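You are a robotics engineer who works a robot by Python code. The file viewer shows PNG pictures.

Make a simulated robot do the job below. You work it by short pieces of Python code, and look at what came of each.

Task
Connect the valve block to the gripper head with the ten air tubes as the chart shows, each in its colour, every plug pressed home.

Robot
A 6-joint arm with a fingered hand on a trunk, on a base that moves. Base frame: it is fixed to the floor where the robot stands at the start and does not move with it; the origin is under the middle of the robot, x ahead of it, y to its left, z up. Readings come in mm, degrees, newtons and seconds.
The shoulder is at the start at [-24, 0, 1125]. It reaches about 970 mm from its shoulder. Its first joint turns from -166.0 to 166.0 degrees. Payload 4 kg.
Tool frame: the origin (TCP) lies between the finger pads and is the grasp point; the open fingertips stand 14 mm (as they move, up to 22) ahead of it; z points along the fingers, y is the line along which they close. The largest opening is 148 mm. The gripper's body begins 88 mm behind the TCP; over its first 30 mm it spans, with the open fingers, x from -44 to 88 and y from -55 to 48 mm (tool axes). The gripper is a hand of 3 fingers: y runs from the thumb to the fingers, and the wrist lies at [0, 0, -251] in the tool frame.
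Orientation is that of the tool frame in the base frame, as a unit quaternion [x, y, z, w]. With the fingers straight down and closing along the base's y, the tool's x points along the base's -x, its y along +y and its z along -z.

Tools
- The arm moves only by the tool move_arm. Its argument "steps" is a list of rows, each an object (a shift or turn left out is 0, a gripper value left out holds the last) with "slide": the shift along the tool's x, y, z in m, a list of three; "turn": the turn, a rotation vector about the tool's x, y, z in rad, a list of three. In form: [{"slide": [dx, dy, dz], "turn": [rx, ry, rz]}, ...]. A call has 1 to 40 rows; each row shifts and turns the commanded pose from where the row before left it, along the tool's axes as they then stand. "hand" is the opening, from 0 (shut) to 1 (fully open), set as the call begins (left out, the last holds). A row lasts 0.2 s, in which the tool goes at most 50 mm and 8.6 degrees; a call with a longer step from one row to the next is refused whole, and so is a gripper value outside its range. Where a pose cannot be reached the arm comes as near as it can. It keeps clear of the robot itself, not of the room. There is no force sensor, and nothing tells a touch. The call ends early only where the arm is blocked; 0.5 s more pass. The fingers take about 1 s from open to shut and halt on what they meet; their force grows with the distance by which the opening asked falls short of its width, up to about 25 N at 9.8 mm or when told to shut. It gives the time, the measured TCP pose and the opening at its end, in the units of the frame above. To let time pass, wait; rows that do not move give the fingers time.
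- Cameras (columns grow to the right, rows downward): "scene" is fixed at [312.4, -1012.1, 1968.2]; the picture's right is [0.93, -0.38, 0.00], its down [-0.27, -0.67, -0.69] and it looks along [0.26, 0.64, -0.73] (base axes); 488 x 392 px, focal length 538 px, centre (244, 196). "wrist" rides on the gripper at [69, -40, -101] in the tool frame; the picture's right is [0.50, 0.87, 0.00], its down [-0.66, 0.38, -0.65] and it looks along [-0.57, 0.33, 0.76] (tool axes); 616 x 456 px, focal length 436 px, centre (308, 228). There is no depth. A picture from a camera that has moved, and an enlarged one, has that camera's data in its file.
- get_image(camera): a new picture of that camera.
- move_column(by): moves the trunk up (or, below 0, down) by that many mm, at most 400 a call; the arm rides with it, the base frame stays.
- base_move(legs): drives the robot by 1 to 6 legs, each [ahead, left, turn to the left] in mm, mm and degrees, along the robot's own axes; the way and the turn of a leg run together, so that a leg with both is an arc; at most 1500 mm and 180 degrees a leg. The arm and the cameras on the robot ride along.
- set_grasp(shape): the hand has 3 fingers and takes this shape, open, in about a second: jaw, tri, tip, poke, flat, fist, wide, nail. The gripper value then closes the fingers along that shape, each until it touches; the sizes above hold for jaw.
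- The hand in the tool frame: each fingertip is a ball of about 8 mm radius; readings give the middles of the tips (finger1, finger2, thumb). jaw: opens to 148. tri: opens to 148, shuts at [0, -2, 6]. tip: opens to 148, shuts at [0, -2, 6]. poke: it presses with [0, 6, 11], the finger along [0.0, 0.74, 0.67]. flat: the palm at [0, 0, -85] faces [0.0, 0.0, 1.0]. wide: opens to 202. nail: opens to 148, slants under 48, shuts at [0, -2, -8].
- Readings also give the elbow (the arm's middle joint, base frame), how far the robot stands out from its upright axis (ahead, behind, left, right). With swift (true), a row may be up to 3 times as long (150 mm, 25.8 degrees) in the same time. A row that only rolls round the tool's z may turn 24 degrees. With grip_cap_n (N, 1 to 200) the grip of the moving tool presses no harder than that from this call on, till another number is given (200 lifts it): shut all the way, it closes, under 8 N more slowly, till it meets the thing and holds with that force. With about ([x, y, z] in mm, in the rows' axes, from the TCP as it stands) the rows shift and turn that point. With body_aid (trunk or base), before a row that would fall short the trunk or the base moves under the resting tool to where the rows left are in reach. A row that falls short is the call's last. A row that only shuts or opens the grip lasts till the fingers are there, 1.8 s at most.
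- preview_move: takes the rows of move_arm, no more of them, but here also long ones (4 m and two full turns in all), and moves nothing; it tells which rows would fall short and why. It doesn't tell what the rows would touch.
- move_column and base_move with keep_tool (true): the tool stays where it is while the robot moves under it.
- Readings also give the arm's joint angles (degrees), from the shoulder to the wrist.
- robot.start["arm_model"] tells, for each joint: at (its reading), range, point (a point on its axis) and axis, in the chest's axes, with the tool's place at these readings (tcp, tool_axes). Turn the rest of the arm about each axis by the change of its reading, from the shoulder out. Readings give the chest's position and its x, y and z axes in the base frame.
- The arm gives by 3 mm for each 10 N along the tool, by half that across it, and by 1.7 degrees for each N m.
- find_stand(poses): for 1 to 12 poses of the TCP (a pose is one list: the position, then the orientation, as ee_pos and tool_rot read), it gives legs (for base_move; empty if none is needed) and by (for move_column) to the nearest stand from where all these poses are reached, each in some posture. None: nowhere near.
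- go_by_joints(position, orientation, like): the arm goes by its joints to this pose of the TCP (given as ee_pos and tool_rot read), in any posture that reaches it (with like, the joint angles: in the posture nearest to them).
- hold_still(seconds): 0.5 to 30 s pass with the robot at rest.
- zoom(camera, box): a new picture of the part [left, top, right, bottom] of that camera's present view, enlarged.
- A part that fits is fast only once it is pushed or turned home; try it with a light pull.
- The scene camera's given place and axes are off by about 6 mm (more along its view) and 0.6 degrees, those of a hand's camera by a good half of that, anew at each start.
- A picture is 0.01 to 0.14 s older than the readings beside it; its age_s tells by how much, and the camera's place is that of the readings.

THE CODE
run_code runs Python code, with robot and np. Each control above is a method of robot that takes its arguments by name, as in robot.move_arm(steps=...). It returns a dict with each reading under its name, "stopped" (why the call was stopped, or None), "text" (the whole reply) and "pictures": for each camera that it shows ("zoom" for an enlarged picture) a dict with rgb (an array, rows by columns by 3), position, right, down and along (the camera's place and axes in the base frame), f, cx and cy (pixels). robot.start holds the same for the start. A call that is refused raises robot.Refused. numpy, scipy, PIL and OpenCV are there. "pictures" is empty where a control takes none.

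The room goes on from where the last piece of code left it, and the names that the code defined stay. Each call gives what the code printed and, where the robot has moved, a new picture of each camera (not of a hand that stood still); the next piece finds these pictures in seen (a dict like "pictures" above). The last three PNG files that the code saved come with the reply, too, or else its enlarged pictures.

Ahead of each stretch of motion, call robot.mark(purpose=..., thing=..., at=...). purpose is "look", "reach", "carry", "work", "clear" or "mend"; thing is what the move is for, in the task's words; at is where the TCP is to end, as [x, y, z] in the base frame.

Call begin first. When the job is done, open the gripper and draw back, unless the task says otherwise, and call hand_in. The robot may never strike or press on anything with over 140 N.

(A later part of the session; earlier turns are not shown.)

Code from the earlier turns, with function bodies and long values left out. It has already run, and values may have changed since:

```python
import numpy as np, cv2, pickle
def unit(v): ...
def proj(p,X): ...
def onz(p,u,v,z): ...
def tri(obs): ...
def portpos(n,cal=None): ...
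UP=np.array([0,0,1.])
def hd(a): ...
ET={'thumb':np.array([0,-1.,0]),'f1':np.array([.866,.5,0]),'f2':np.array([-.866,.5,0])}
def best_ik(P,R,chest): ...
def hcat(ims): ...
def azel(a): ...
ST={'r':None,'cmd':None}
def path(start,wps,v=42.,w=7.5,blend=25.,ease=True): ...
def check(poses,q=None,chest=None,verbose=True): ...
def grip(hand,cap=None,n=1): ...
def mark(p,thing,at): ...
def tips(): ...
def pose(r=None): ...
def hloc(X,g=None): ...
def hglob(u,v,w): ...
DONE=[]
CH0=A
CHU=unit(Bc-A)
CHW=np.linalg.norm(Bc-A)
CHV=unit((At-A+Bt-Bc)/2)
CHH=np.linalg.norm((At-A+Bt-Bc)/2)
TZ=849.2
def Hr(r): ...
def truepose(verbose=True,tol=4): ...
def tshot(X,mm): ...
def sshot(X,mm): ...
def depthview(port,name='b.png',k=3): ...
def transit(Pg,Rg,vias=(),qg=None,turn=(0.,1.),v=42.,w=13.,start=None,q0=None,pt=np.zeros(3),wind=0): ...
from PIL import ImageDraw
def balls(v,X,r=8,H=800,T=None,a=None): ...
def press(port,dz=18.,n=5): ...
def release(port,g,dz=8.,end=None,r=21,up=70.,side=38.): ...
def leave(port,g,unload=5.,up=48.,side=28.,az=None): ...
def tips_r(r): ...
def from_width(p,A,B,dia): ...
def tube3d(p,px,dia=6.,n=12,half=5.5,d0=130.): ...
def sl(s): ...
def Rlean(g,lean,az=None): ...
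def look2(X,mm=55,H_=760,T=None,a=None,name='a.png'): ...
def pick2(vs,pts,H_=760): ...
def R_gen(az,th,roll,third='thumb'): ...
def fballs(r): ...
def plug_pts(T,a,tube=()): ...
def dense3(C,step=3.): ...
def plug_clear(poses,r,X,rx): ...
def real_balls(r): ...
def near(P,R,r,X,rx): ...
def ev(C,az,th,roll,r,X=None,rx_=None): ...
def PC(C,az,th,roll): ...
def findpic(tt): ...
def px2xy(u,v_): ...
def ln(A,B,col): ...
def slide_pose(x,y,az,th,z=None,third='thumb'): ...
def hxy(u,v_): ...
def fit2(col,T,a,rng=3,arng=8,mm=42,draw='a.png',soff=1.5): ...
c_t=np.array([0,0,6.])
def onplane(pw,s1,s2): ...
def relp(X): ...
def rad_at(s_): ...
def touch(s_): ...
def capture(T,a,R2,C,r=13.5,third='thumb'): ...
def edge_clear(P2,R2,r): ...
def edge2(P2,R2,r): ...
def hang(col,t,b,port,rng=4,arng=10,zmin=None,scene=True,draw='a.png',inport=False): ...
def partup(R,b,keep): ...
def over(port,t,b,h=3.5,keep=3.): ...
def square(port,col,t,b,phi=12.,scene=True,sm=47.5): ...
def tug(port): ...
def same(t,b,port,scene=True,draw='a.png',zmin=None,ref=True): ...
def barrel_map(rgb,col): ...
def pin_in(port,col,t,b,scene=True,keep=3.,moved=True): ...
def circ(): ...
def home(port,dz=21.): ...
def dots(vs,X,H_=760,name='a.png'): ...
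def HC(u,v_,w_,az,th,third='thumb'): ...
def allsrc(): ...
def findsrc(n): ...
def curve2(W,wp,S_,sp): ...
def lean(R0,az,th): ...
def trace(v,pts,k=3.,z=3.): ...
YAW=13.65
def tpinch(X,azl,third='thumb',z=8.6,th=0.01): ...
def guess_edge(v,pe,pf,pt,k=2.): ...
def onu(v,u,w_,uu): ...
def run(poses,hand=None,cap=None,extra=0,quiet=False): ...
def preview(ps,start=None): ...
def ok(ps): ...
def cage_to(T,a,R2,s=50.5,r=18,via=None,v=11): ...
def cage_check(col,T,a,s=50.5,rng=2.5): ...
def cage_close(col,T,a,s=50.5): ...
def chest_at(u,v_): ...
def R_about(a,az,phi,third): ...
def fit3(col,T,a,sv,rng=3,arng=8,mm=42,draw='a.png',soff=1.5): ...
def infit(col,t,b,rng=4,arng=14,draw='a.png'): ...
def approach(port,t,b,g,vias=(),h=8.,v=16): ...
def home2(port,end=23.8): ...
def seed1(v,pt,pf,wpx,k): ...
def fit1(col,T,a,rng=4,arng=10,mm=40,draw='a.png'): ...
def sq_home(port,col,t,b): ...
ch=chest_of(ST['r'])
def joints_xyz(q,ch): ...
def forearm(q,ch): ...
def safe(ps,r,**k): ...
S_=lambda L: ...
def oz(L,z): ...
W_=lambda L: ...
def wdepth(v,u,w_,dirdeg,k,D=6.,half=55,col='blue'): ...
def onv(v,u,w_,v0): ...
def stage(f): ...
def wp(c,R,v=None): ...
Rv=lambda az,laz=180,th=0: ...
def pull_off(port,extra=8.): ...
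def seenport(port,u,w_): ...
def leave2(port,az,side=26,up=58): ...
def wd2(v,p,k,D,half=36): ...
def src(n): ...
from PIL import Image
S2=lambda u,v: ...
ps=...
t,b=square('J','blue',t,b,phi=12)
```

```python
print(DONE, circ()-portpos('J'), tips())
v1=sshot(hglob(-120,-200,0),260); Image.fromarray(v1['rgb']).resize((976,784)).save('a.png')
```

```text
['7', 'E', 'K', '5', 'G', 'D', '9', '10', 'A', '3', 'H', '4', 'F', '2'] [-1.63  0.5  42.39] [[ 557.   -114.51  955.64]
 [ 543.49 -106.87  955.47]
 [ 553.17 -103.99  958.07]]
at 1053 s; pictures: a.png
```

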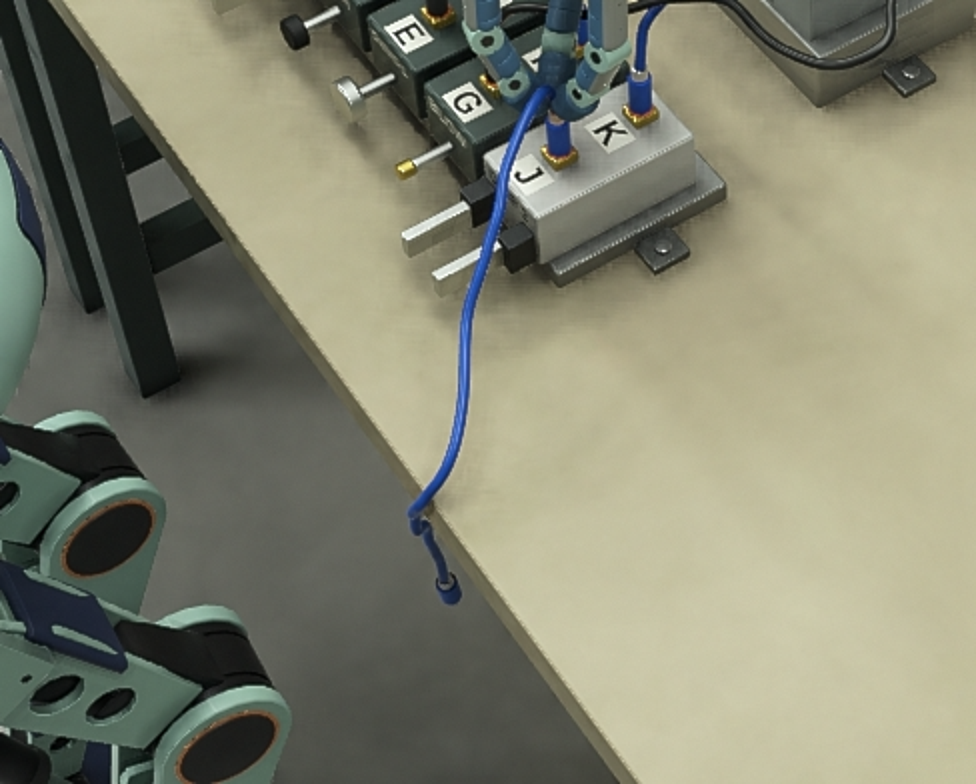

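```python
DONE.append('J')
leave2('J',42,side=6,up=66)
v1=sshot(hglob(-120,-200,0),260); Image.fromarray(v1['rgb']).resize((976,784)).save('a.png')
depthview('J')
```

```text
[('plugK', (26.6, 'th0', 0)), ('plugG', (34.1, 'th0', 0)), ('plugH', (35.6, 'th1', 0)), ('fitJ', (39.4, 'th0', 0))]
t 1054.8 P [ 553.12 -103.82 1033.02] dP [-2.35 -1.64  2.94] dR [ 0.45 -0.19 -0.01] w 27.0 tips [[17.6, 10.2, 6.1], [-18.3, 11.6, 5.6], [0.5, -22.1, 5.9]] q [ 28.   9.   0. 116. -10.  53. 114.]
at 1055 s; pictures: scene, wrist, a.png, b.png
```

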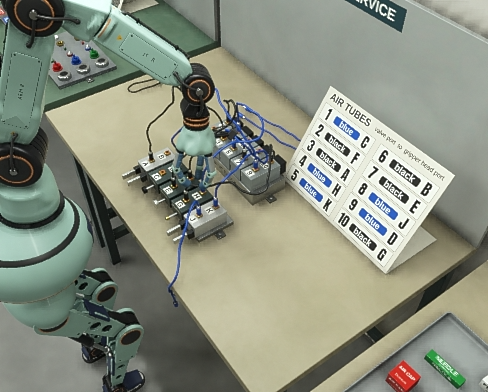

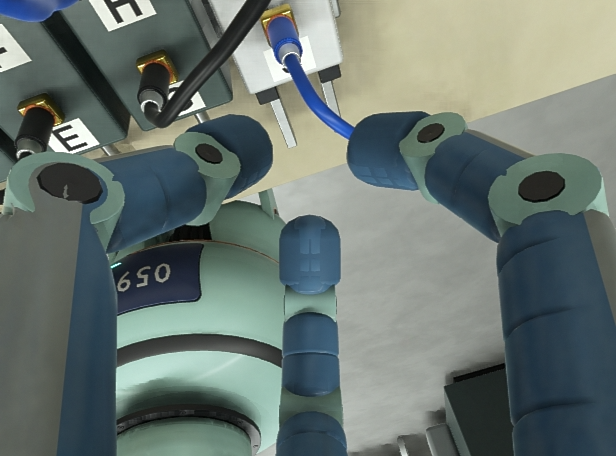

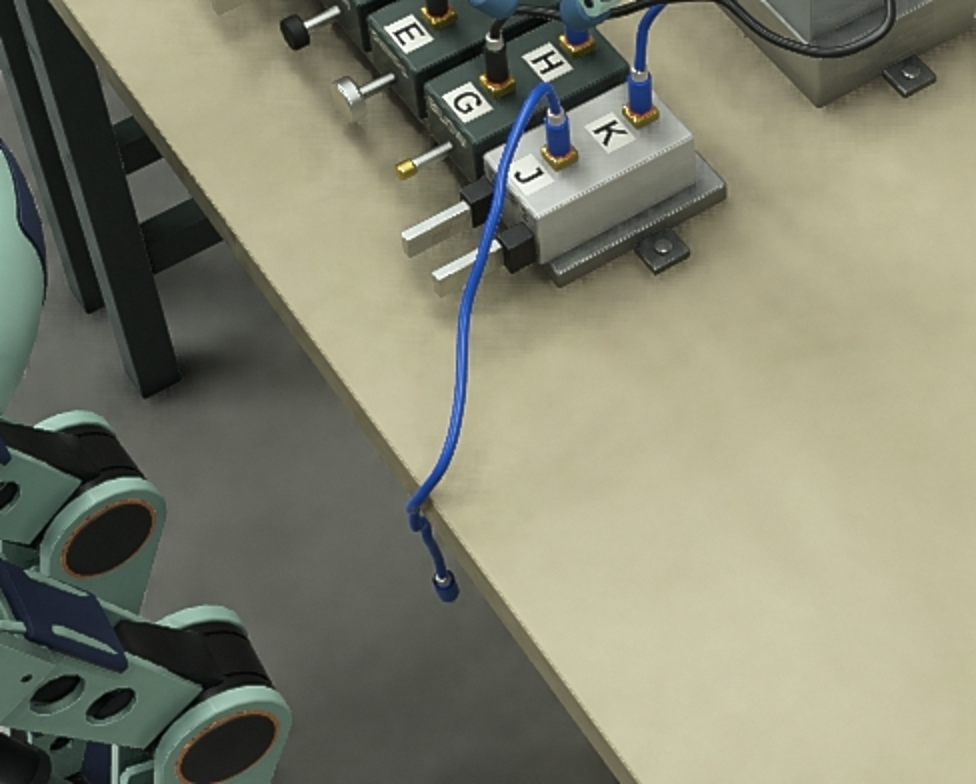

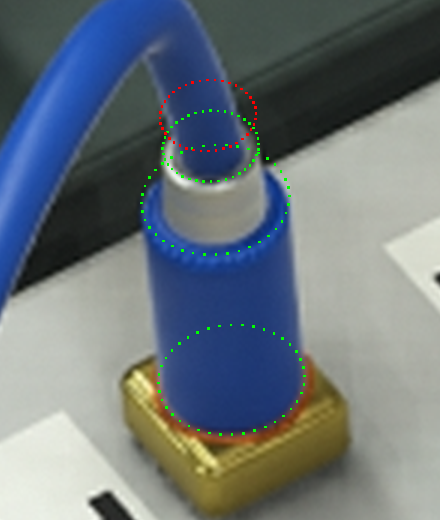

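```python
Xe=hloc(onz(v1,425/2,500/2,TZ+3)); print('edge',Xe.round(0))
for z_ in (-120,-150,-170,-190,-210):
    X=hloc(onz(v1,444/2,577/2,TZ+z_)); print(X.round(0),np.linalg.norm(X-Xe).round(0))
X=onz(v1,436/2,555/2,TZ-120)
v2=sshot(X,75); Image.fromarray(v2['rgb']).resize((976,784)).save('a.png')
```

```text
edge [-182. -241.    3.]
[-167. -213. -120.] 127.0
[-159. -195. -150.] 161.0
[-155. -183. -170.] 184.0
[-150. -171. -190.] 208.0
[-145. -159. -210.] 231.0
at 1055 s; pictures: a.png
```

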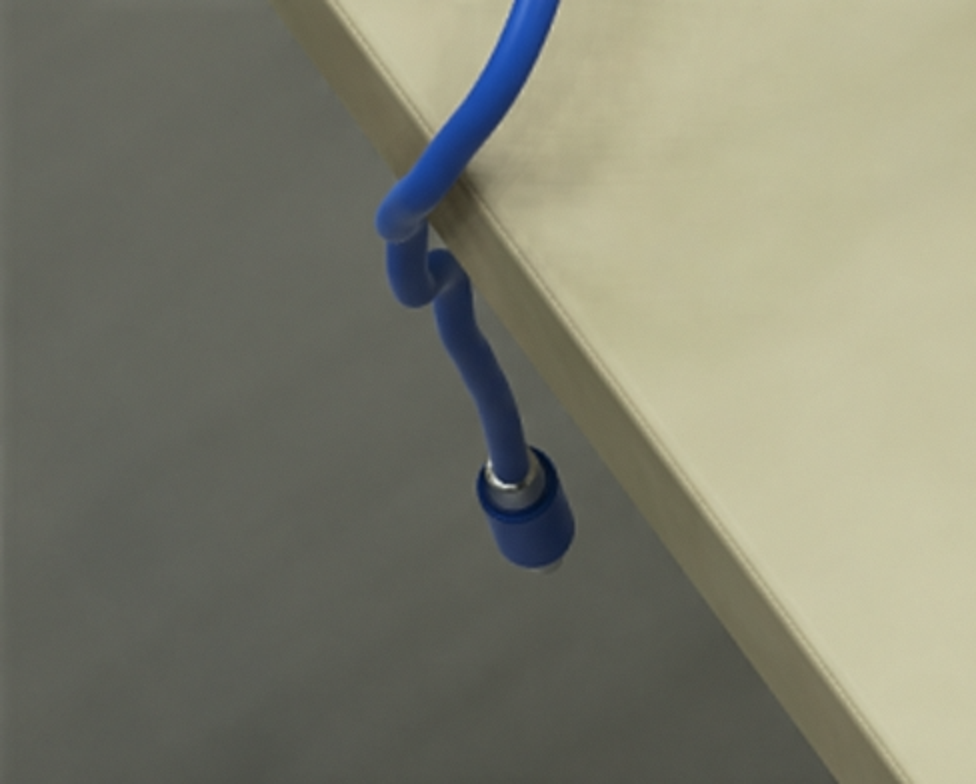

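```python
SV=v2
F_=onz(v2,512/2,478/2,TZ-188); rd=unit(F_-v2['position']); sc=np.linalg.norm(F_-v2['position'])/v2['f']
dl=(np.array(v2['right'])*(534-514)/2+np.array(v2['down'])*(532-484)/2)*sc; dl=dl-rd*(dl@rd); print(np.linalg.norm(dl))
a=unit(dl+rd*np.sqrt(24**2-dl@dl)); T=F_+a*45; print(hloc(T),azel(a),hloc(T)-hloc(T-a*10))
C=T-a*49.5
for az in (180,190,200,210):
    R2=R_about(a,az+YAW,35,'thumb'); q,e=best_ik(C-R2@c_t,R2,ch); print(az,q.round(),round(e,1),round(forearm(q,ch)),hloc(C-R2[:,2]*257).round())
R2=R_about(a,195+YAW,35,'thumb'); n_=unit(hd(195+YAW)-a*(hd(195+YAW)@a)); H_=C+n_*58-a*24; print(hloc(H_))
P,R=pose(); ST['cmd']=(P,R)
ps=transit(H_-R2@c_t,R2,vias=[hglob(-130,-205,200),hglob(-262,-228,70),hglob(-262,-205,-95)],pt=c_t,v=40,w=11,turn=(0.05,0.85))
safe(ps,20); ok(ps); print([hloc(p+R_@c_t).round() for p,R_ in ps])
```

```text
8.30234870623681
[-144.22 -164.69 -231.74] (62.1, -76.4) [ 1.56  1.76 -9.72]
180 [ 78.  74.   0. 121. 103.  54. 172.] 2.4 150 [-330. -206.   -2.]
190 [ 79.  74.   0. 117.  92.  53. 172.] 3.6 148 [-328. -232.   -6.]
200 [ 78.  74.   0. 113.  82.  53. 172.] 4.9 141 [-322. -257.   -9.]
210 [  77.   74.    0.  108. -107.  -54.   -2.] 0.0 131 [-310. -280.  -12.]
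[-211.01 -190.9  -171.59]
roll -146.0 fails 9.0 [  28.    2.    0.  113.  -10.   42. -172.] [ 96.  73.   0. 132.  76.  53. 114.]
roll 214.0 fails 10.2 [ 28.   2.   0. 113. -10.  42. 112.] [ 96.  73.   0. 133.  76.  53. 172.]
Traceback (most recent call last):
  File "code577", line 10, in <module>
    ps=transit(H_-R2@c_t,R2,vias=[hglob(-130,-205,200),hglob(-262,-228,70),hglob(-262,-205,-95)],pt=c_t,v=40,w=11,turn=(0.05,0.85))
RuntimeError: no way
at 1055 s; pictures: none, as the robot has not moved
```

```python
print(ET.keys())
R2=R_about(a,195+YAW,35,'f1'); n_=unit(hd(195+YAW)-a*(hd(195+YAW)@a)); H_=C+n_*58-a*22; print(hloc(H_))
P,R=pose(); ST['cmd']=(P,R)
ps=transit(H_-R2@c_t,R2,vias=[hglob(-130,-205,200),hglob(-265,-222,70),hglob(-262,-203,-95)],pt=c_t,v=40,w=11,turn=(0.05,0.9))
safe(ps,20); ok(ps); print([hloc(p+R_@c_t).round() for p,R_ in ps])
print([hloc(p+R_@np.array([69,-40,-101.])).round() for p,R_ in ps[-8:]])
```

```text
dict_keys(['thumb', 'f1', 'f2'])
[-210.7  -190.55 -173.53]
transit rows 19 roll 94.0 end [ 88.  73.   0. 113.  76.  52.  59.] min [ 28.   2.   0. 113. -10.  40.  54.] max [ 95.  73.   0. 134.  76.  53. 114.] step 9.0
[('table', (58.2, 'th0', 11)), ('plugJ', (65.0, 'th0', 1)), ('plugK', (72.5, 'th0', 0)), ('plugG', (75.3, 'th0', 0))]
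[array([ -28., -125.,  179.]), array([ -39., -134.,  181.]), array([ -58., -149.,  185.]), array([ -84., -169.,  190.]), array([-115., -188.,  188.]), array([-147., -202.,  174.]), array([-176., -210.,  154.]), array([-203., -214.,  130.]), array([-227., -217.,  102.]), array([-246., -218.,   71.]), array([-258., -217.,   36.]), array([-263., -214.,   -0.]), array([-263., -210.,  -36.]), array([-258., -205.,  -73.]), array([-249., -201., -108.]), array([-234., -196., -137.]), array([-221., -193., -158.]), array([-213., -191., -170.]), array([-211., -191., -174.])]
[array([-304., -311.,   82.]), array([-316., -310.,   34.]), array([-324., -306.,  -16.]), array([-324., -301.,  -62.]), array([-314., -296.,  -99.]), array([-303., -292., -122.]), array([-295., -290., -134.]), array([-293., -290., -138.])]
at 1055 s; pictures: scene, wrist
```

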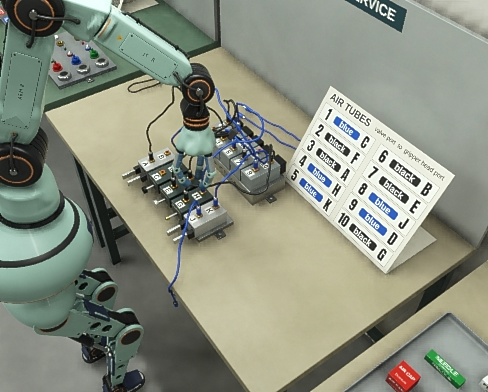

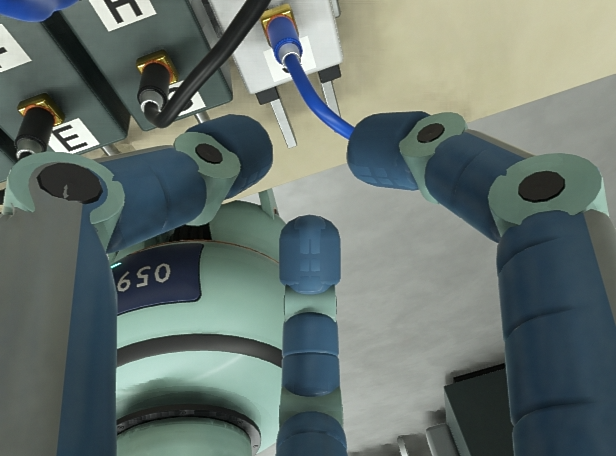

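```python
mark('reach','blue tube 8-J',C-R2@c_t)
r=run(ps,hand=Hr(19),extra=1)
truepose(verbose=False); wv=tshot(C+a*15,75)
hcat([balls(wv,[],T=T,a=a,H=700),balls(SV,[],T=T,a=a,H=700)]).save('a.png')
```

```text
t 1059.3 P [ 384.49 -218.27  676.94] dP [ 0.75 -0.56 -2.84] dR [-0.21 -0.05  0.19] w 21.4 tips [[16.2, 8.6, 5.9], [-15.8, 9.7, 5.7], [-0.5, -18.7, 6.2]] q [ 88.  74.   0. 113.  77.  52.  58.]
at 1059 s; pictures: scene, wrist, a.png
```

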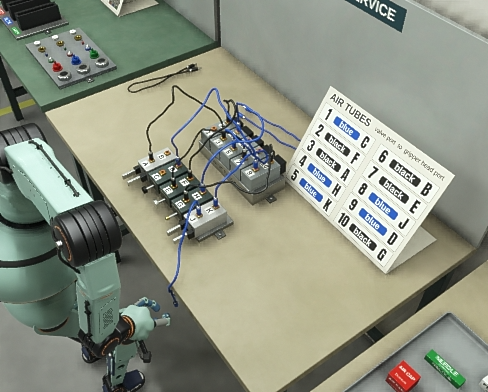

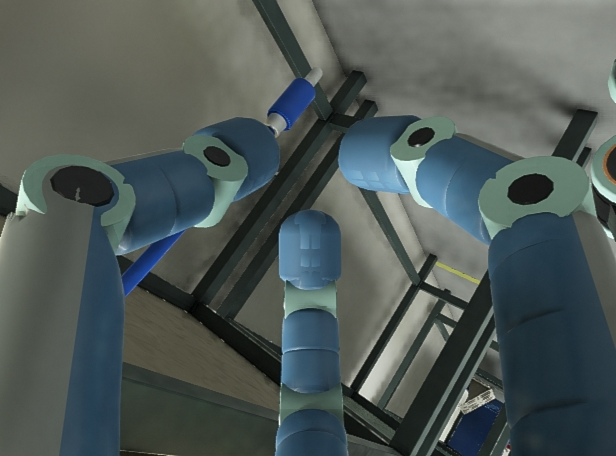

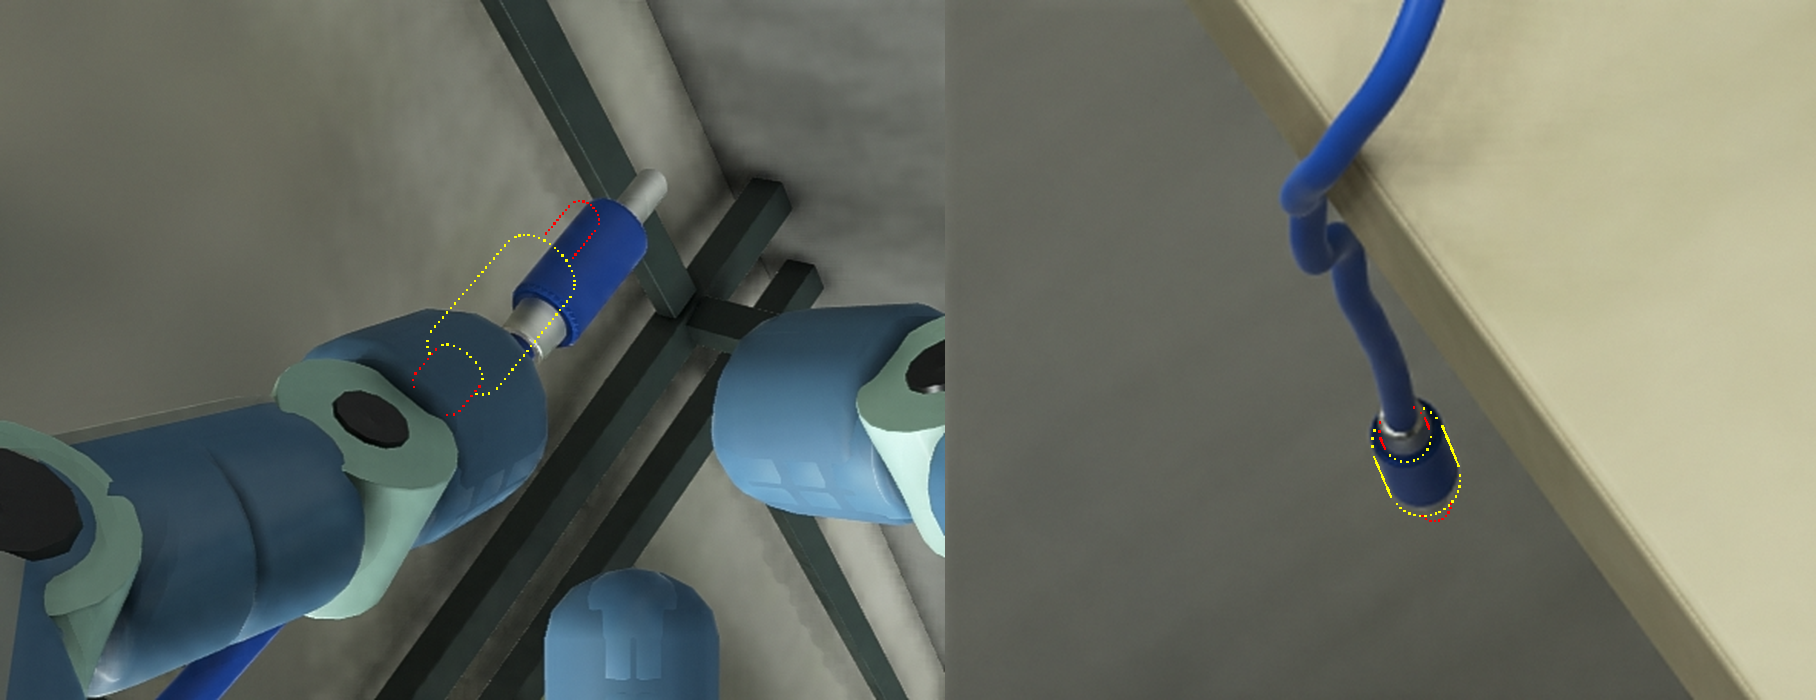

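```python
F_,T_=pick2([wv,SV],[((524,340),(945+457,427)),((653,181),(945+486,497))],H_=700)
a=unit(T_-F_); T=F_+a*45; print(np.linalg.norm(T_-F_))
T,a=fit3('blue',T,a,SV,rng=3,arng=8)
C=T-a*49.5
for az in (185,195,205):
    R2=R_about(a,az+YAW,35,'f1'); q,e=best_ik(C-R2@c_t,R2,ch); print(az,q.round(),round(e,1),round(forearm(q,ch)),hloc(C-R2[:,2]*257).round())
# tube above the plug
print(hloc(C))
```

```text
[ 442.73 -171.23  641.41] [0.04 0.04]
[ 447.76 -160.91  598.85] [0.55 0.55]
44.084273757486066
refined [ 447.09 -161.91  598.84] (63.7, -76.2) n 254 inl 164 med 0.079 off [ 0.63 -1.21] sd [0.24 0.35 0.2 ]
tip H [-140.  -152.9 -250.4] (63.7, -76.2) s50 [-147.7 -162.1 -201.8]
185 [ 77.  77.   0. 118. 100.  54.  53.] 0.0 142 [-325. -209.  -22.]
195 [ 77.  77.   0. 114.  90.  53.  54.] 0.0 137 [-321. -234.  -26.]
205 [ 77.  77.   0. 109.  80.  53.  56.] 0.0 129 [-312. -258.  -30.]
[-147.61 -162.   -202.3 ]
at 1059 s; pictures: a.png
```

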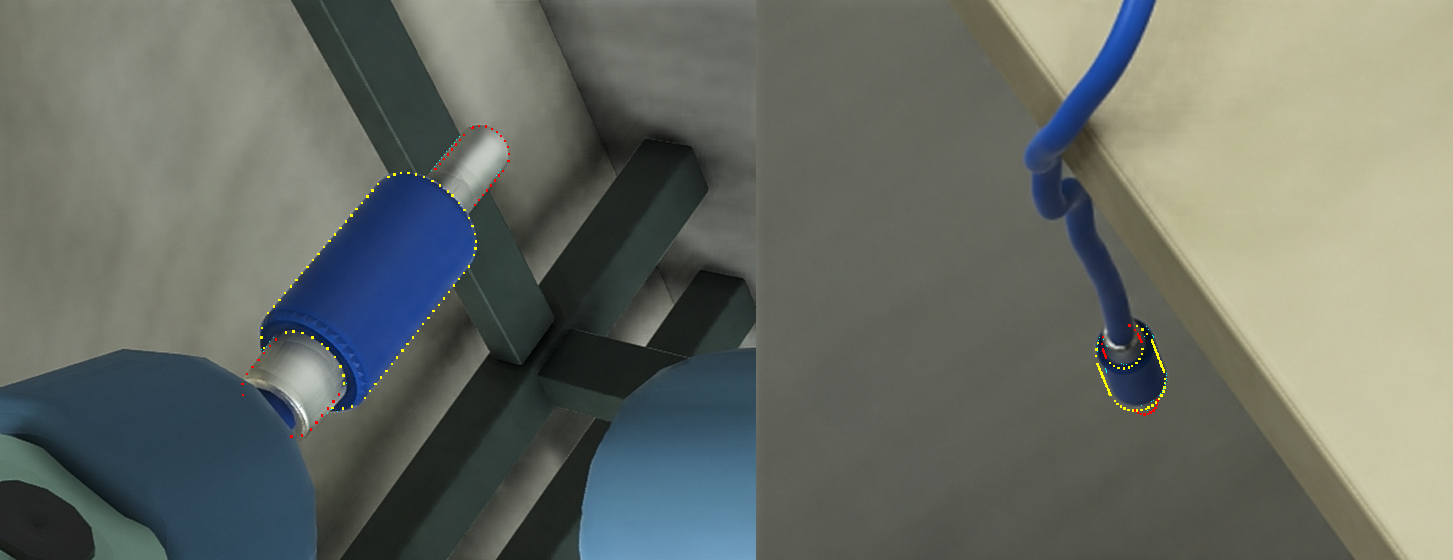

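```python
R2=R_about(a,197+YAW,35,'f1'); n_=unit(hd(197+YAW)-a*(hd(197+YAW)@a))
cage_to(T,a,R2,s=49.5,r=18,via=[C+n_*30-a*14,C+n_*12-a*6],v=12)
truepose(verbose=False)
try:
    T,a=cage_check('blue',T,a,s=49.5)
except Exception as e: print(e)
```

```text
transit rows 9 roll -1.0 end [ 77.  77.   0. 113.  88.  53.  55.] min [ 77.  74.   0. 113.  77.  52.  55.] max [ 88.  77.   0. 113.  88.  53.  58.] step 2.0
[(58.8, 'f20'), (50.7, 'f20'), (41.1, 'f20'), (31.8, 'f20'), (23.0, 'f20'), (15.1, 'f20'), (9.4, 'f20'), (3.1, 'f10'), (0.3, 'f10')]
[('table', (51.0, 'palm', 8)), ('bar', (138.2, 'palm', 8)), ('plate', (159.3, 'palm', 8)), ('carrier', (161.0, 'palm', 8))]
t 1061.4 P [ 442.02 -173.65  651.11] dP [3.62 1.57 0.12] dR [ 0.05  0.07 -0.33] w 19.8 tips [[15.1, 9.3, 5.9], [-15.1, 9.7, 6.6], [0.4, -18.1, 6.2]] q [ 76.  77.   0. 113.  89.  53.  55.]
refined [ 449.54 -161.23  600.41] (64.6, -74.7) n 160 inl 115 med 0.064 off [-0.44 -1.15] sd [0.24 0.5  0.28]
tip H [-137.5 -152.9 -248.8] (64.6, -74.7) s50 [-145.8 -163.1 -200.6]
f1: s 37.9 lat 8.2 up -9.8 z -214.8 | f2: s 51.6 lat 8.5 up 17.2 z -194.5 | th: s 52.7 lat -17.7 up -0.9 z -198.2 r [17.7 17.9 18.1] tz [5.9 6.6 6.2]
centre off: along 1.9 tool xy [-2.  -0.2  1.2]
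at 1061 s; pictures: scene, wrist, a.png
```

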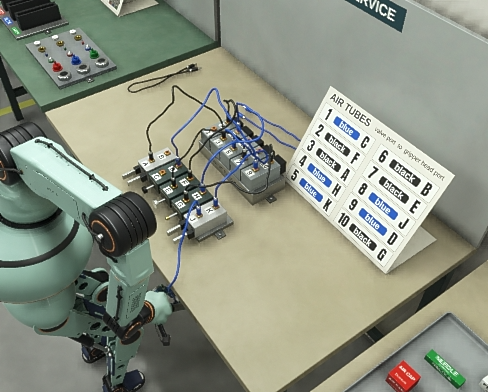

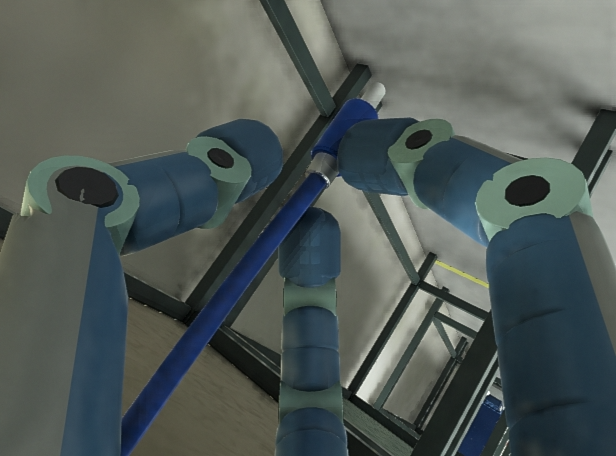

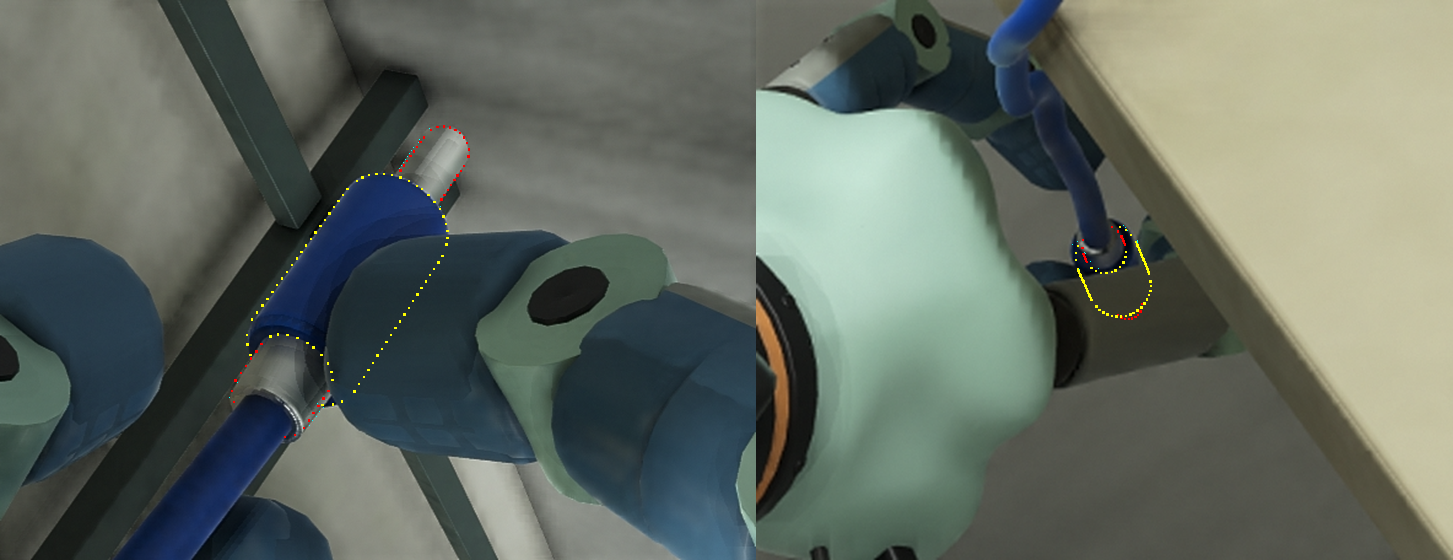

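```python
P,R=pose(); ST['cmd']=(P,R)
run([(P-a*2.2,R)],extra=0,quiet=True)
grip(0,14)
b=unit(np.array([0,0,1.])+ET['f1']*np.tan(np.radians(30))); t=c_t+b*53; t,b=infit('blue',t,b)
```

```text
t 1063.1 P [ 440.94 -173.77  652.81] dP [-0.83  0.4  -0.43] dR [-0.01 -0.12 -0.03] w 0.0 tips [[6.1, 3.7, 5.3], [-9.1, 6.8, 7.6], [-0.1, -8.9, 8.2]] q [ 77.  76.   0. 113.  88.  53.  55.]
t [17.11  8.83 55.6 ] b [0.36 0.17 0.92] phi 23.3 s 52.9
at 1063 s; pictures: scene, wrist, a.png
```

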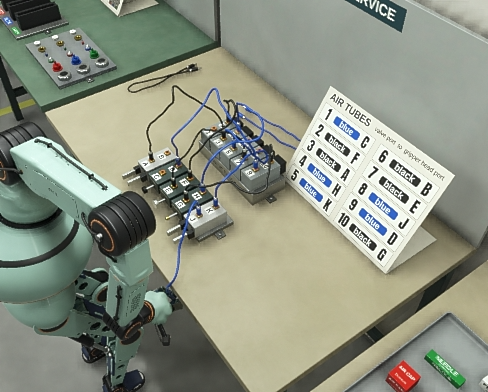

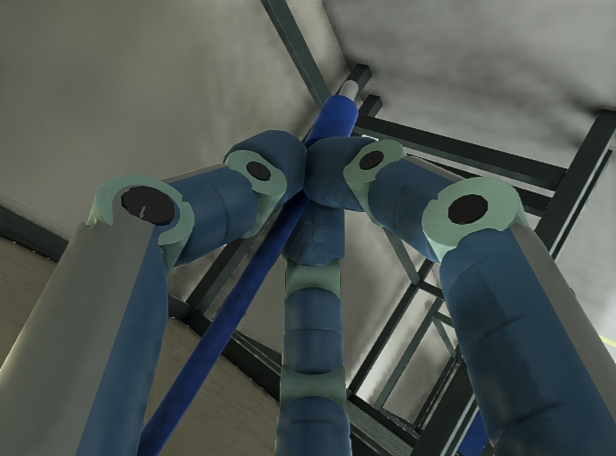

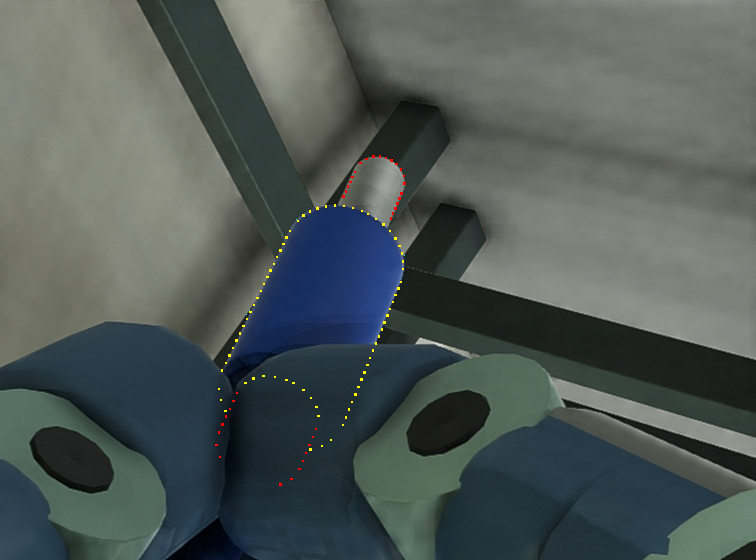

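```python
v1=sshot(hglob(190,-30,160),150); SVV=v1
im=Image.fromarray(v1['rgb']).resize((1464,1176),Image.LANCZOS); d=ImageDraw.Draw(im)
for p_ in ('8','6','1'):
    q=portpos(p_)
    for z_ in range(0,200,10):
        u,w_=proj(v1,q+UP*z_)*3; d.ellipse([u-2,w_-2,u+2,w_+2],fill=(255,0,0) if z_%50==0 else (255,255,0))
im.save('a.png')
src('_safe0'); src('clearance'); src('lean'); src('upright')
```

```text
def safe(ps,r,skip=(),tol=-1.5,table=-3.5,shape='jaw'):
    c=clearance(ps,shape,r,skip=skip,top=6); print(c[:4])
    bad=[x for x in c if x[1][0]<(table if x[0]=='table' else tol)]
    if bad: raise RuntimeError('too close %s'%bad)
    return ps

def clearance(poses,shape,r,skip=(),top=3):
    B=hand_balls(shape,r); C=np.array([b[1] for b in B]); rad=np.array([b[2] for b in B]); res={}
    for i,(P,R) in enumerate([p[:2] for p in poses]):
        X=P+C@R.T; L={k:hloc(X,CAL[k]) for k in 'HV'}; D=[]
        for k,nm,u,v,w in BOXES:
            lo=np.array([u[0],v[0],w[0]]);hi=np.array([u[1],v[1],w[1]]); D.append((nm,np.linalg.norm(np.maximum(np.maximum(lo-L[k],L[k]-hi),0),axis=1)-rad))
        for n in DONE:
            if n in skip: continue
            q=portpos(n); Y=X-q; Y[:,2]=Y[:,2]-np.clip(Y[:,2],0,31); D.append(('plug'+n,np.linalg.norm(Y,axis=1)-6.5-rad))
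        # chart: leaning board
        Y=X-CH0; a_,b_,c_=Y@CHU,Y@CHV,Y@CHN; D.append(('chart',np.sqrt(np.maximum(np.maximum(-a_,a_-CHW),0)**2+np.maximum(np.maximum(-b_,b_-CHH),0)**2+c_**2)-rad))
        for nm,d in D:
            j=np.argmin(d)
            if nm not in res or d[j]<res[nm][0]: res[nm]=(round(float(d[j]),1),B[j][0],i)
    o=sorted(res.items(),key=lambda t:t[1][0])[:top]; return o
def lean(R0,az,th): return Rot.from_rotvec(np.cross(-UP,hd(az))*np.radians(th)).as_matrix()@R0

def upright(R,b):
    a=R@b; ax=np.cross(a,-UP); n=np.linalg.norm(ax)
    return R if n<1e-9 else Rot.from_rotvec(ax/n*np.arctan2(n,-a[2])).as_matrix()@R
at 1063 s; pictures: a.png
```

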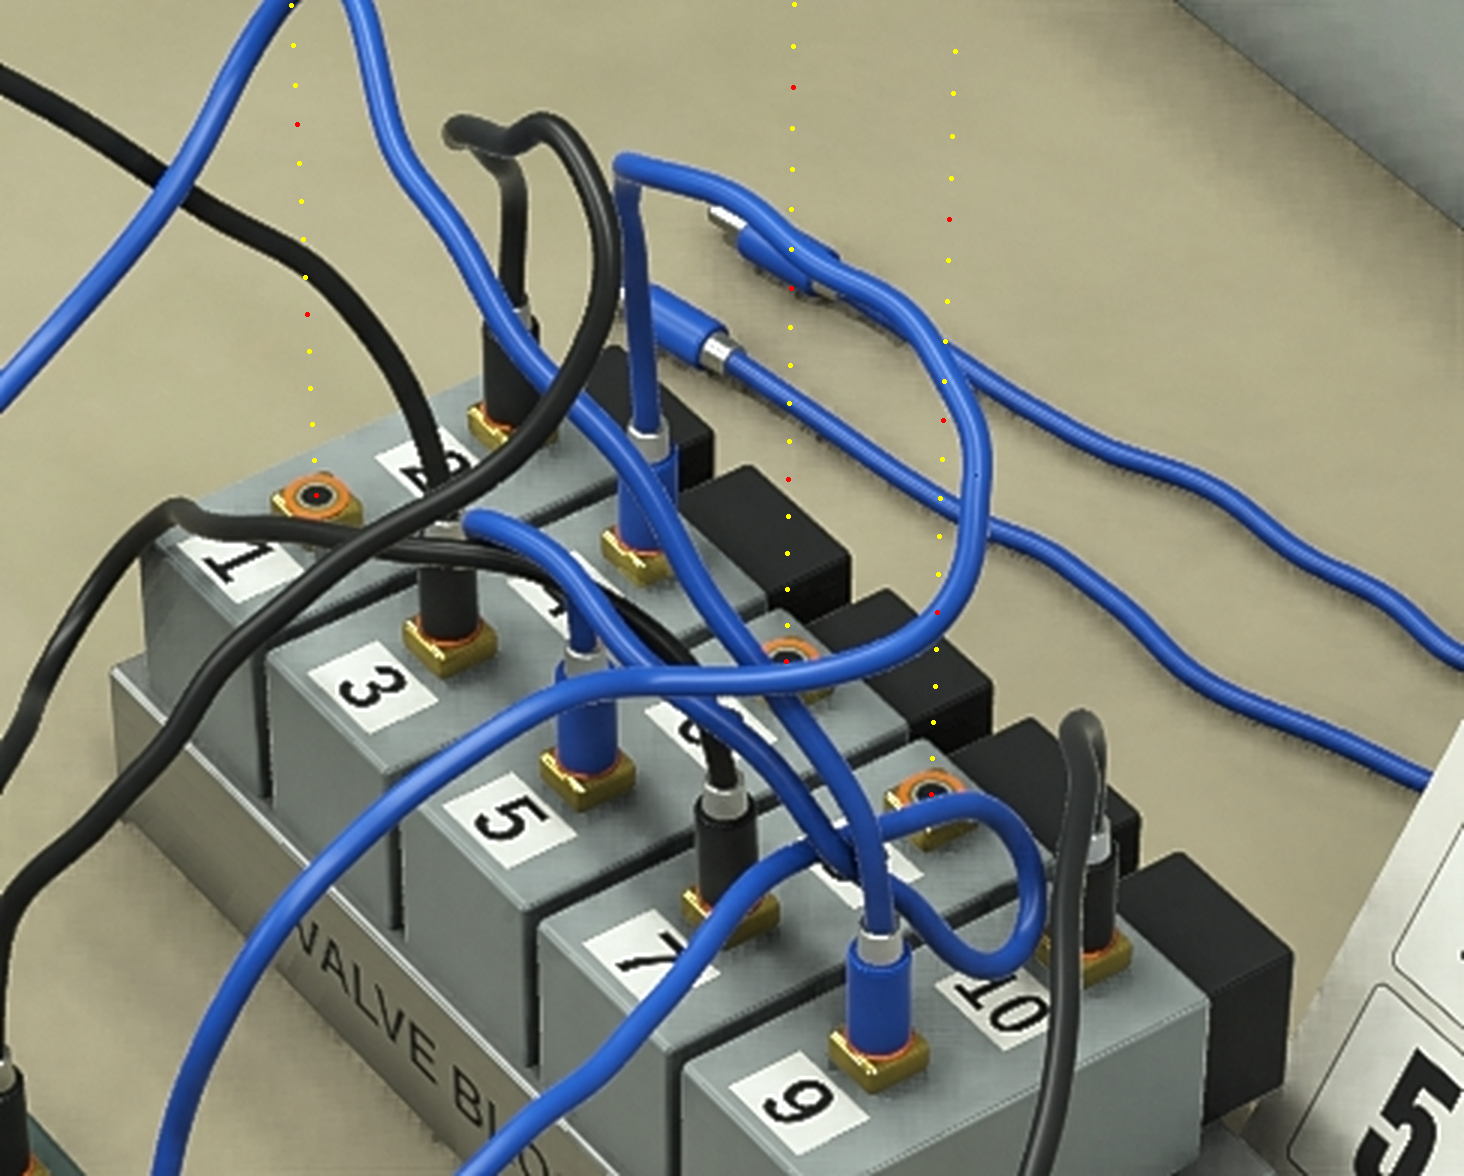

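```python
P,R=pose(); ST['cmd']=(P,R)
print('chart',hloc(CH0),hloc(CH0+CHV*CHH),hloc(CH0+CHU*CHW))
ps=path((P,R),[wp((-238,-190,-150),R),wp((-268,-255,55),Rv(335,40,32)),wp((-175,-290,265),Rv(358,70,14)),wp((-10,-255,380),Rv(45,0,2)),wp((140,-150,385),Rv(105,0,6)),wp((235,-70,345),Rv(130,0,8))],v=36,w=9)
e,Q=check(ps,verbose=False); print(e,len(ps)); print(np.round(Q[::3]),Q[-1].round())
safe(ps,10); ok(ps)
```

```text
chart [ 294.74 -115.4    -0.2 ] [ 416.27 -121.68  282.65] [ 273.65 -523.79   -0.2 ]
0.009070880777240525 33
[[ 77.  76.   0. 113.  88.  53.  55.]
 [ 89.  72.   0. 115.  74.  52.  59.]
 [ 92.  56.   0. 118.  57.  51.  69.]
 [ 92.  40.   0. 117.  40.  56.  81.]
 [ 85.  26.   0. 113.  29.  63.  92.]
 [ 77.  18.   0. 103.  19.  73. 100.]
 [ 67.  13.   0.  93.  13.  80.  97.]
 [ 55.  12.   0.  82.   9.  83.  87.]
 [ 44.  13.   0.  76.   7.  84.  72.]
 [ 35.  15.   0.  71.   7.  84.  54.]
 [ 26.  20.   0.  64.   6.  83.  39.]
 [ 18.  26.   0.  59.   5.  81.  31.]] [18. 26.  0. 59.  5. 81. 31.]
[('table', (50.3, 'palm', 0)), ('bar', (139.2, 'palm', 0)), ('plate', (163.2, 'palm', 0)), ('carrier', (163.8, 'palm', 0))]
at 1063 s; pictures: scene, wrist
```

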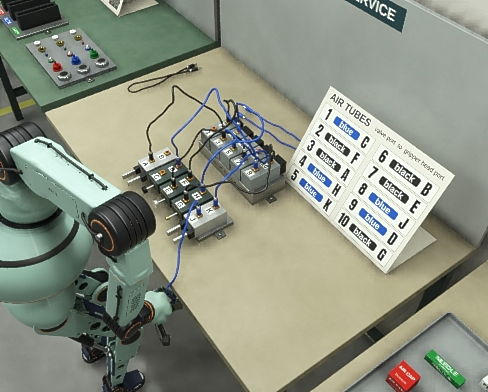

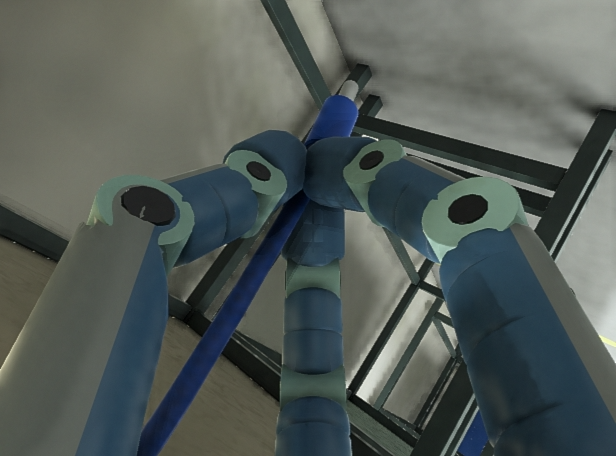

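```python
ps=path((P,R),[wp((-238,-190,-150),R),wp((-268,-255,55),Rv(335,40,32)),wp((-175,-290,265),Rv(358,70,14)),wp((-70,-270,345),Rv(28,40,5))],v=36,w=9)
safe(ps,10); ok(ps); mark('carry','blue tube 8-J',ps[-1][0])
r=run(ps)
v1=sshot(hglob(-50,-200,200),260); Image.fromarray(v1['rgb']).resize((976,784)).save('a.png')
```

```text
[('table', (50.3, 'palm', 0)), ('bar', (139.1, 'palm', 0)), ('plate', (163.0, 'palm', 0)), ('carrier', (163.6, 'palm', 0))]
t 1068.1 P [ 542.79 -260.71 1197.44] dP [ 0.34 -1.15 -2.74] dR [0.12 0.28 0.47] w 0.0 tips [[4.8, 3.9, 5.4], [-9.3, 5.9, 8.8], [-0.1, -8.9, 8.2]] q [59. 10.  0. 87. 11. 80. 90.]
at 1068 s; pictures: scene, wrist, a.png
```

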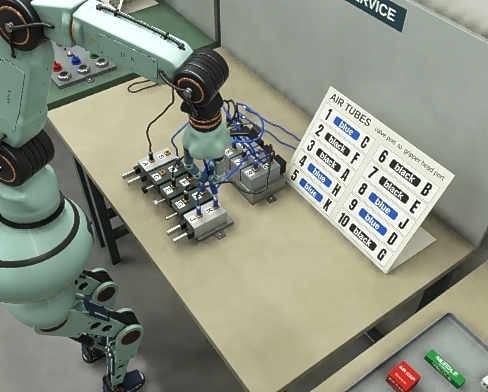

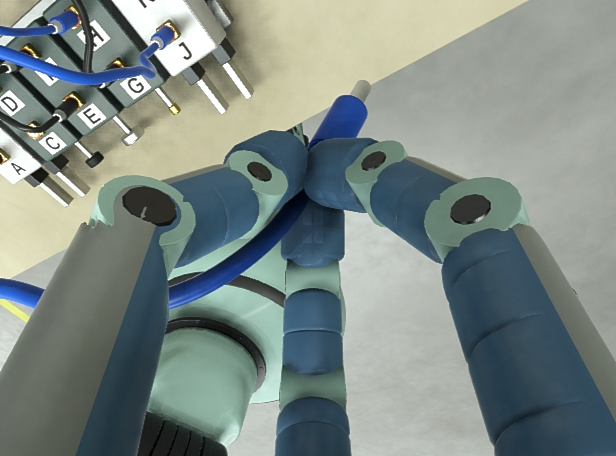

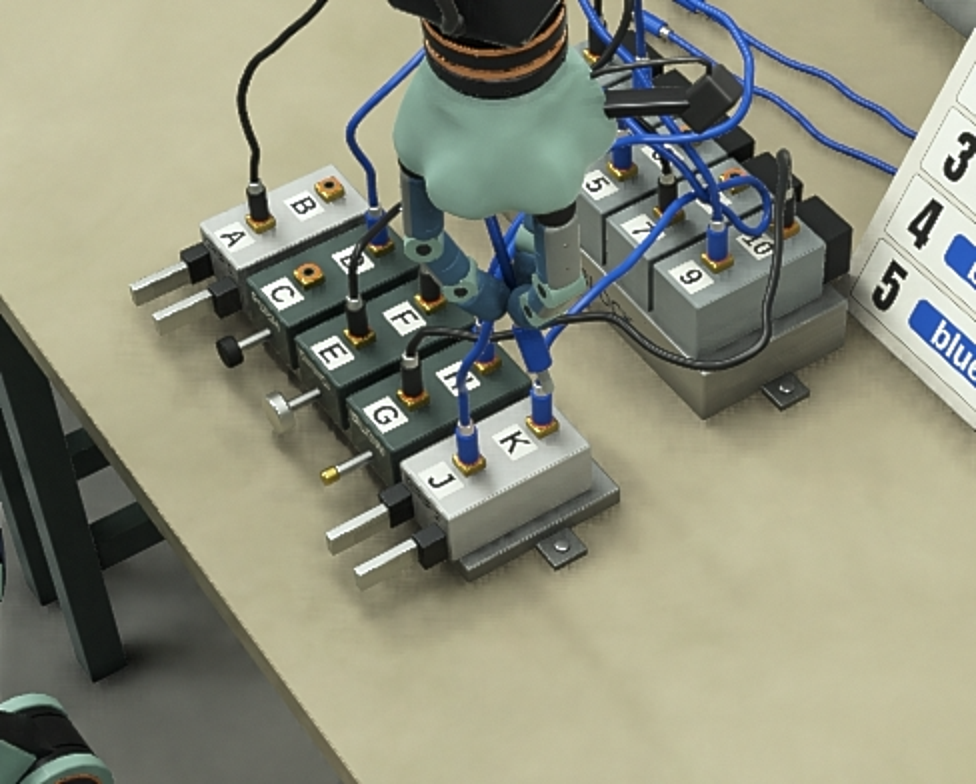

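```python
P,R=pose(); ST['cmd']=(P,R)
ps=path((P,R),[wp((20,-240,385),Rv(58,0,2)),wp((150,-150,385),Rv(105,0,6)),wp((245,-65,340),Rv(132,0,8))],v=34,w=9)
safe(ps,10); ok(ps); mark('carry','blue tube 8-J',ps[-1][0])
r=run(ps,extra=1)
v1=sshot(hglob(140,-60,220),240); Image.fromarray(v1['rgb']).resize((976,784)).save('b.png')
P,R=truepose(verbose=False); T,a=fit2('blue',P+R@t,R@b,rng=4,arng=14); t,b=R.T@(T-P),R.T@a; print(t,b,np.degrees(np.arccos(b[2])))
```

```text
[('chart', (169.8, 'f10', 13)), ('plug10', (193.5, 'f20', 13)), ('plug7', (199.9, 'th0', 13)), ('plug9', (203.5, 'f20', 13))]
t 1071.4 P [ 799.38   14.02 1199.21] dP [-0.28 -0.2   4.07] dR [-0.17 -0.34  0.12] w 0.0 tips [[5.0, 4.2, 5.2], [-9.6, 5.8, 8.4], [-0.1, -8.9, 8.2]] q [17. 27.  0. 56.  5. 81. 30.]
refined [ 826.39   23.61 1145.12] (24.7, -57.1) n 171 inl 135 med 0.042 off [-0.93 -2.01] sd [0.12 0.25 0.59]
tip H [272.4 -62.2 295.9] (24.7, -57.1) s50 [245.7 -67.4 337.9]
f1: s 53.5 lat 1.4 up 9.1 z 345.8 | f2: s 55.8 lat -7.6 up -2.7 z 341.3 | th: s 55.2 lat 9.9 up -2.4 z 341.0 r [ 6.5 11.2  8.9] tz [5.2 8.4 8.2]
[17.27 11.36 57.62] [0.37 0.19 0.91] 24.89278177720603
at 1071 s; pictures: scene, wrist, b.png, a.png
```

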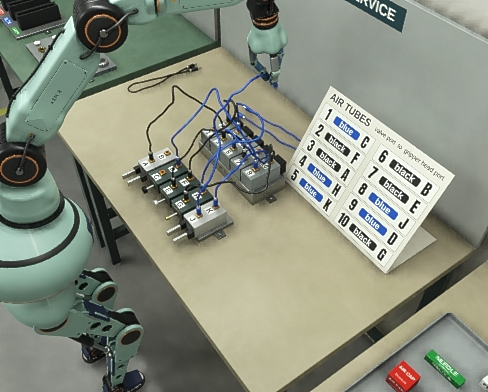

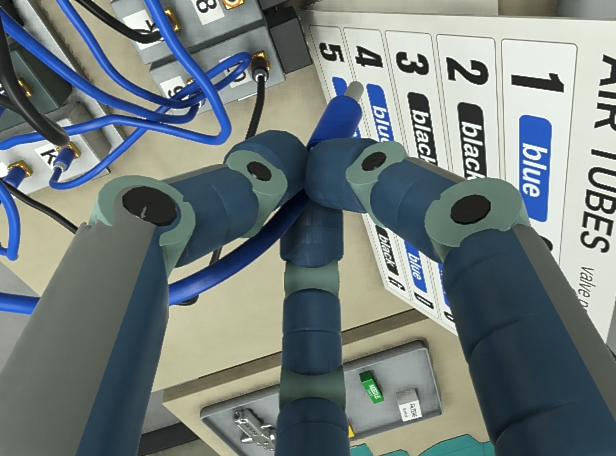

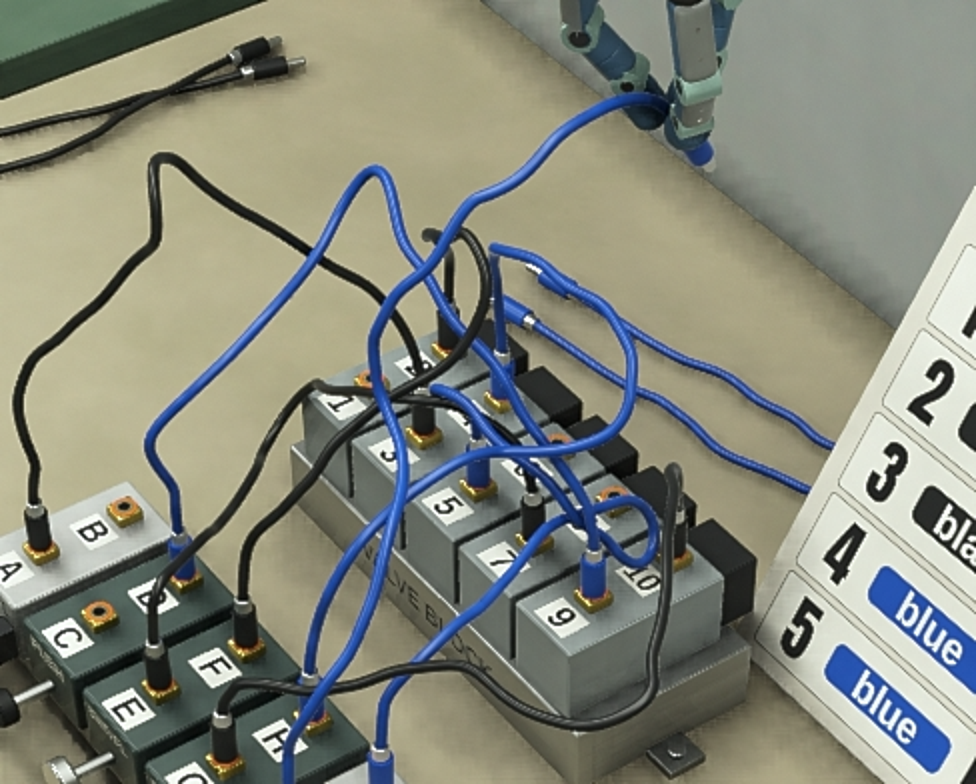

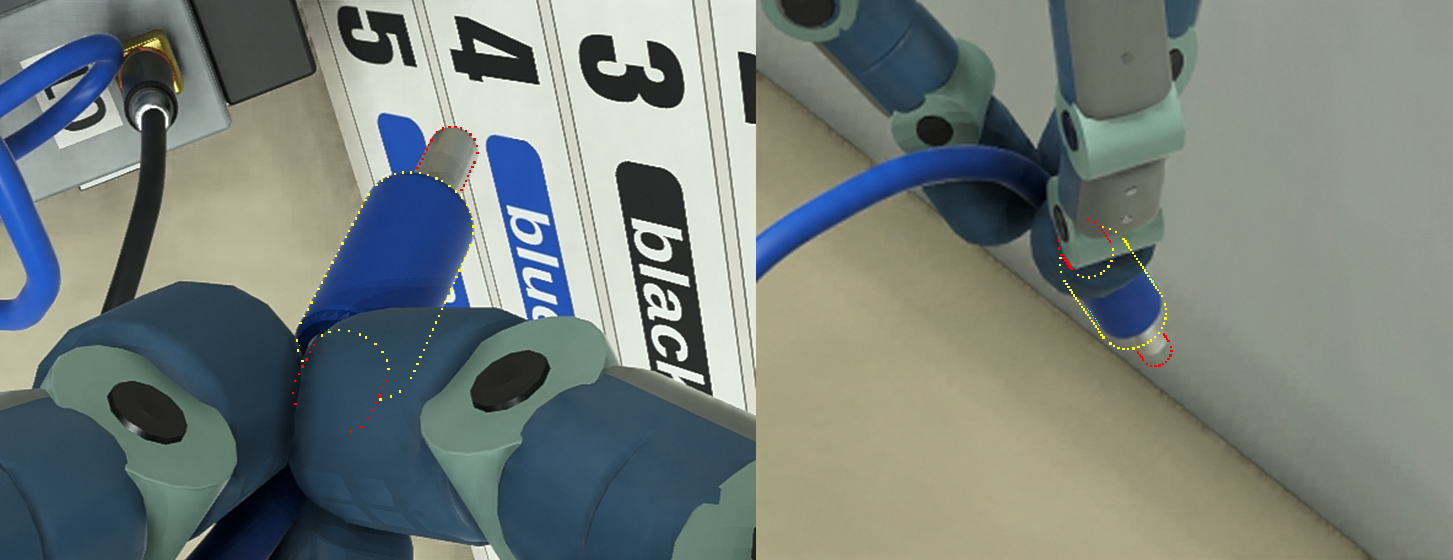

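```python
wv=ST['cam']
for nm,(u,v_),cands in [('4H',(222,137),[(632,380),(625,415),(610,438),(580,450)]),('4Hb',(190,60),[(560,275),(600,305),(625,335),(633,370)]),('4Hc',(150,3),[(500,247),(530,258),(560,275),(600,305)]),('5K',(246,62),[(640,503),(655,520),(653,548),(635,557)])]:
    for c in cands:
        X,e=tri([(wv,u,v_),(v1,c[0]/2,c[1]/2)]); print(nm,c,hloc(X).round(),round(e[0],1))
```

```text
4H (632, 380) [201. -96. 222.] 0.2
4H (625, 415) [ 196. -101.  207.] 2.0
4H (610, 438) [ 190. -103.  197.] 6.0
4H (580, 450) [ 183. -101.  192.] 13.6
4Hb (560, 275) [205. -40. 249.] 6.1
4Hb (600, 305) [210. -50. 235.] 4.1
4Hb (625, 335) [212. -58. 221.] 10.5
4Hb (633, 370) [210. -64. 203.] 12.9
4Hc (500, 247) [196. -10. 250.] 11.7
4Hc (530, 258) [201. -16. 246.] 3.9
4Hc (560, 275) [206. -22. 238.] 4.0
4Hc (600, 305) [211. -30. 224.] 14.9
5K (640, 503) [218. -89. 128.] 3.0
5K (655, 520) [220. -94. 118.] 0.5
5K (653, 548) [218. -98. 103.] 0.6
5K (635, 557) [214. -96.  98.] 5.4
at 1071 s; pictures: none, as the robot has not moved
```

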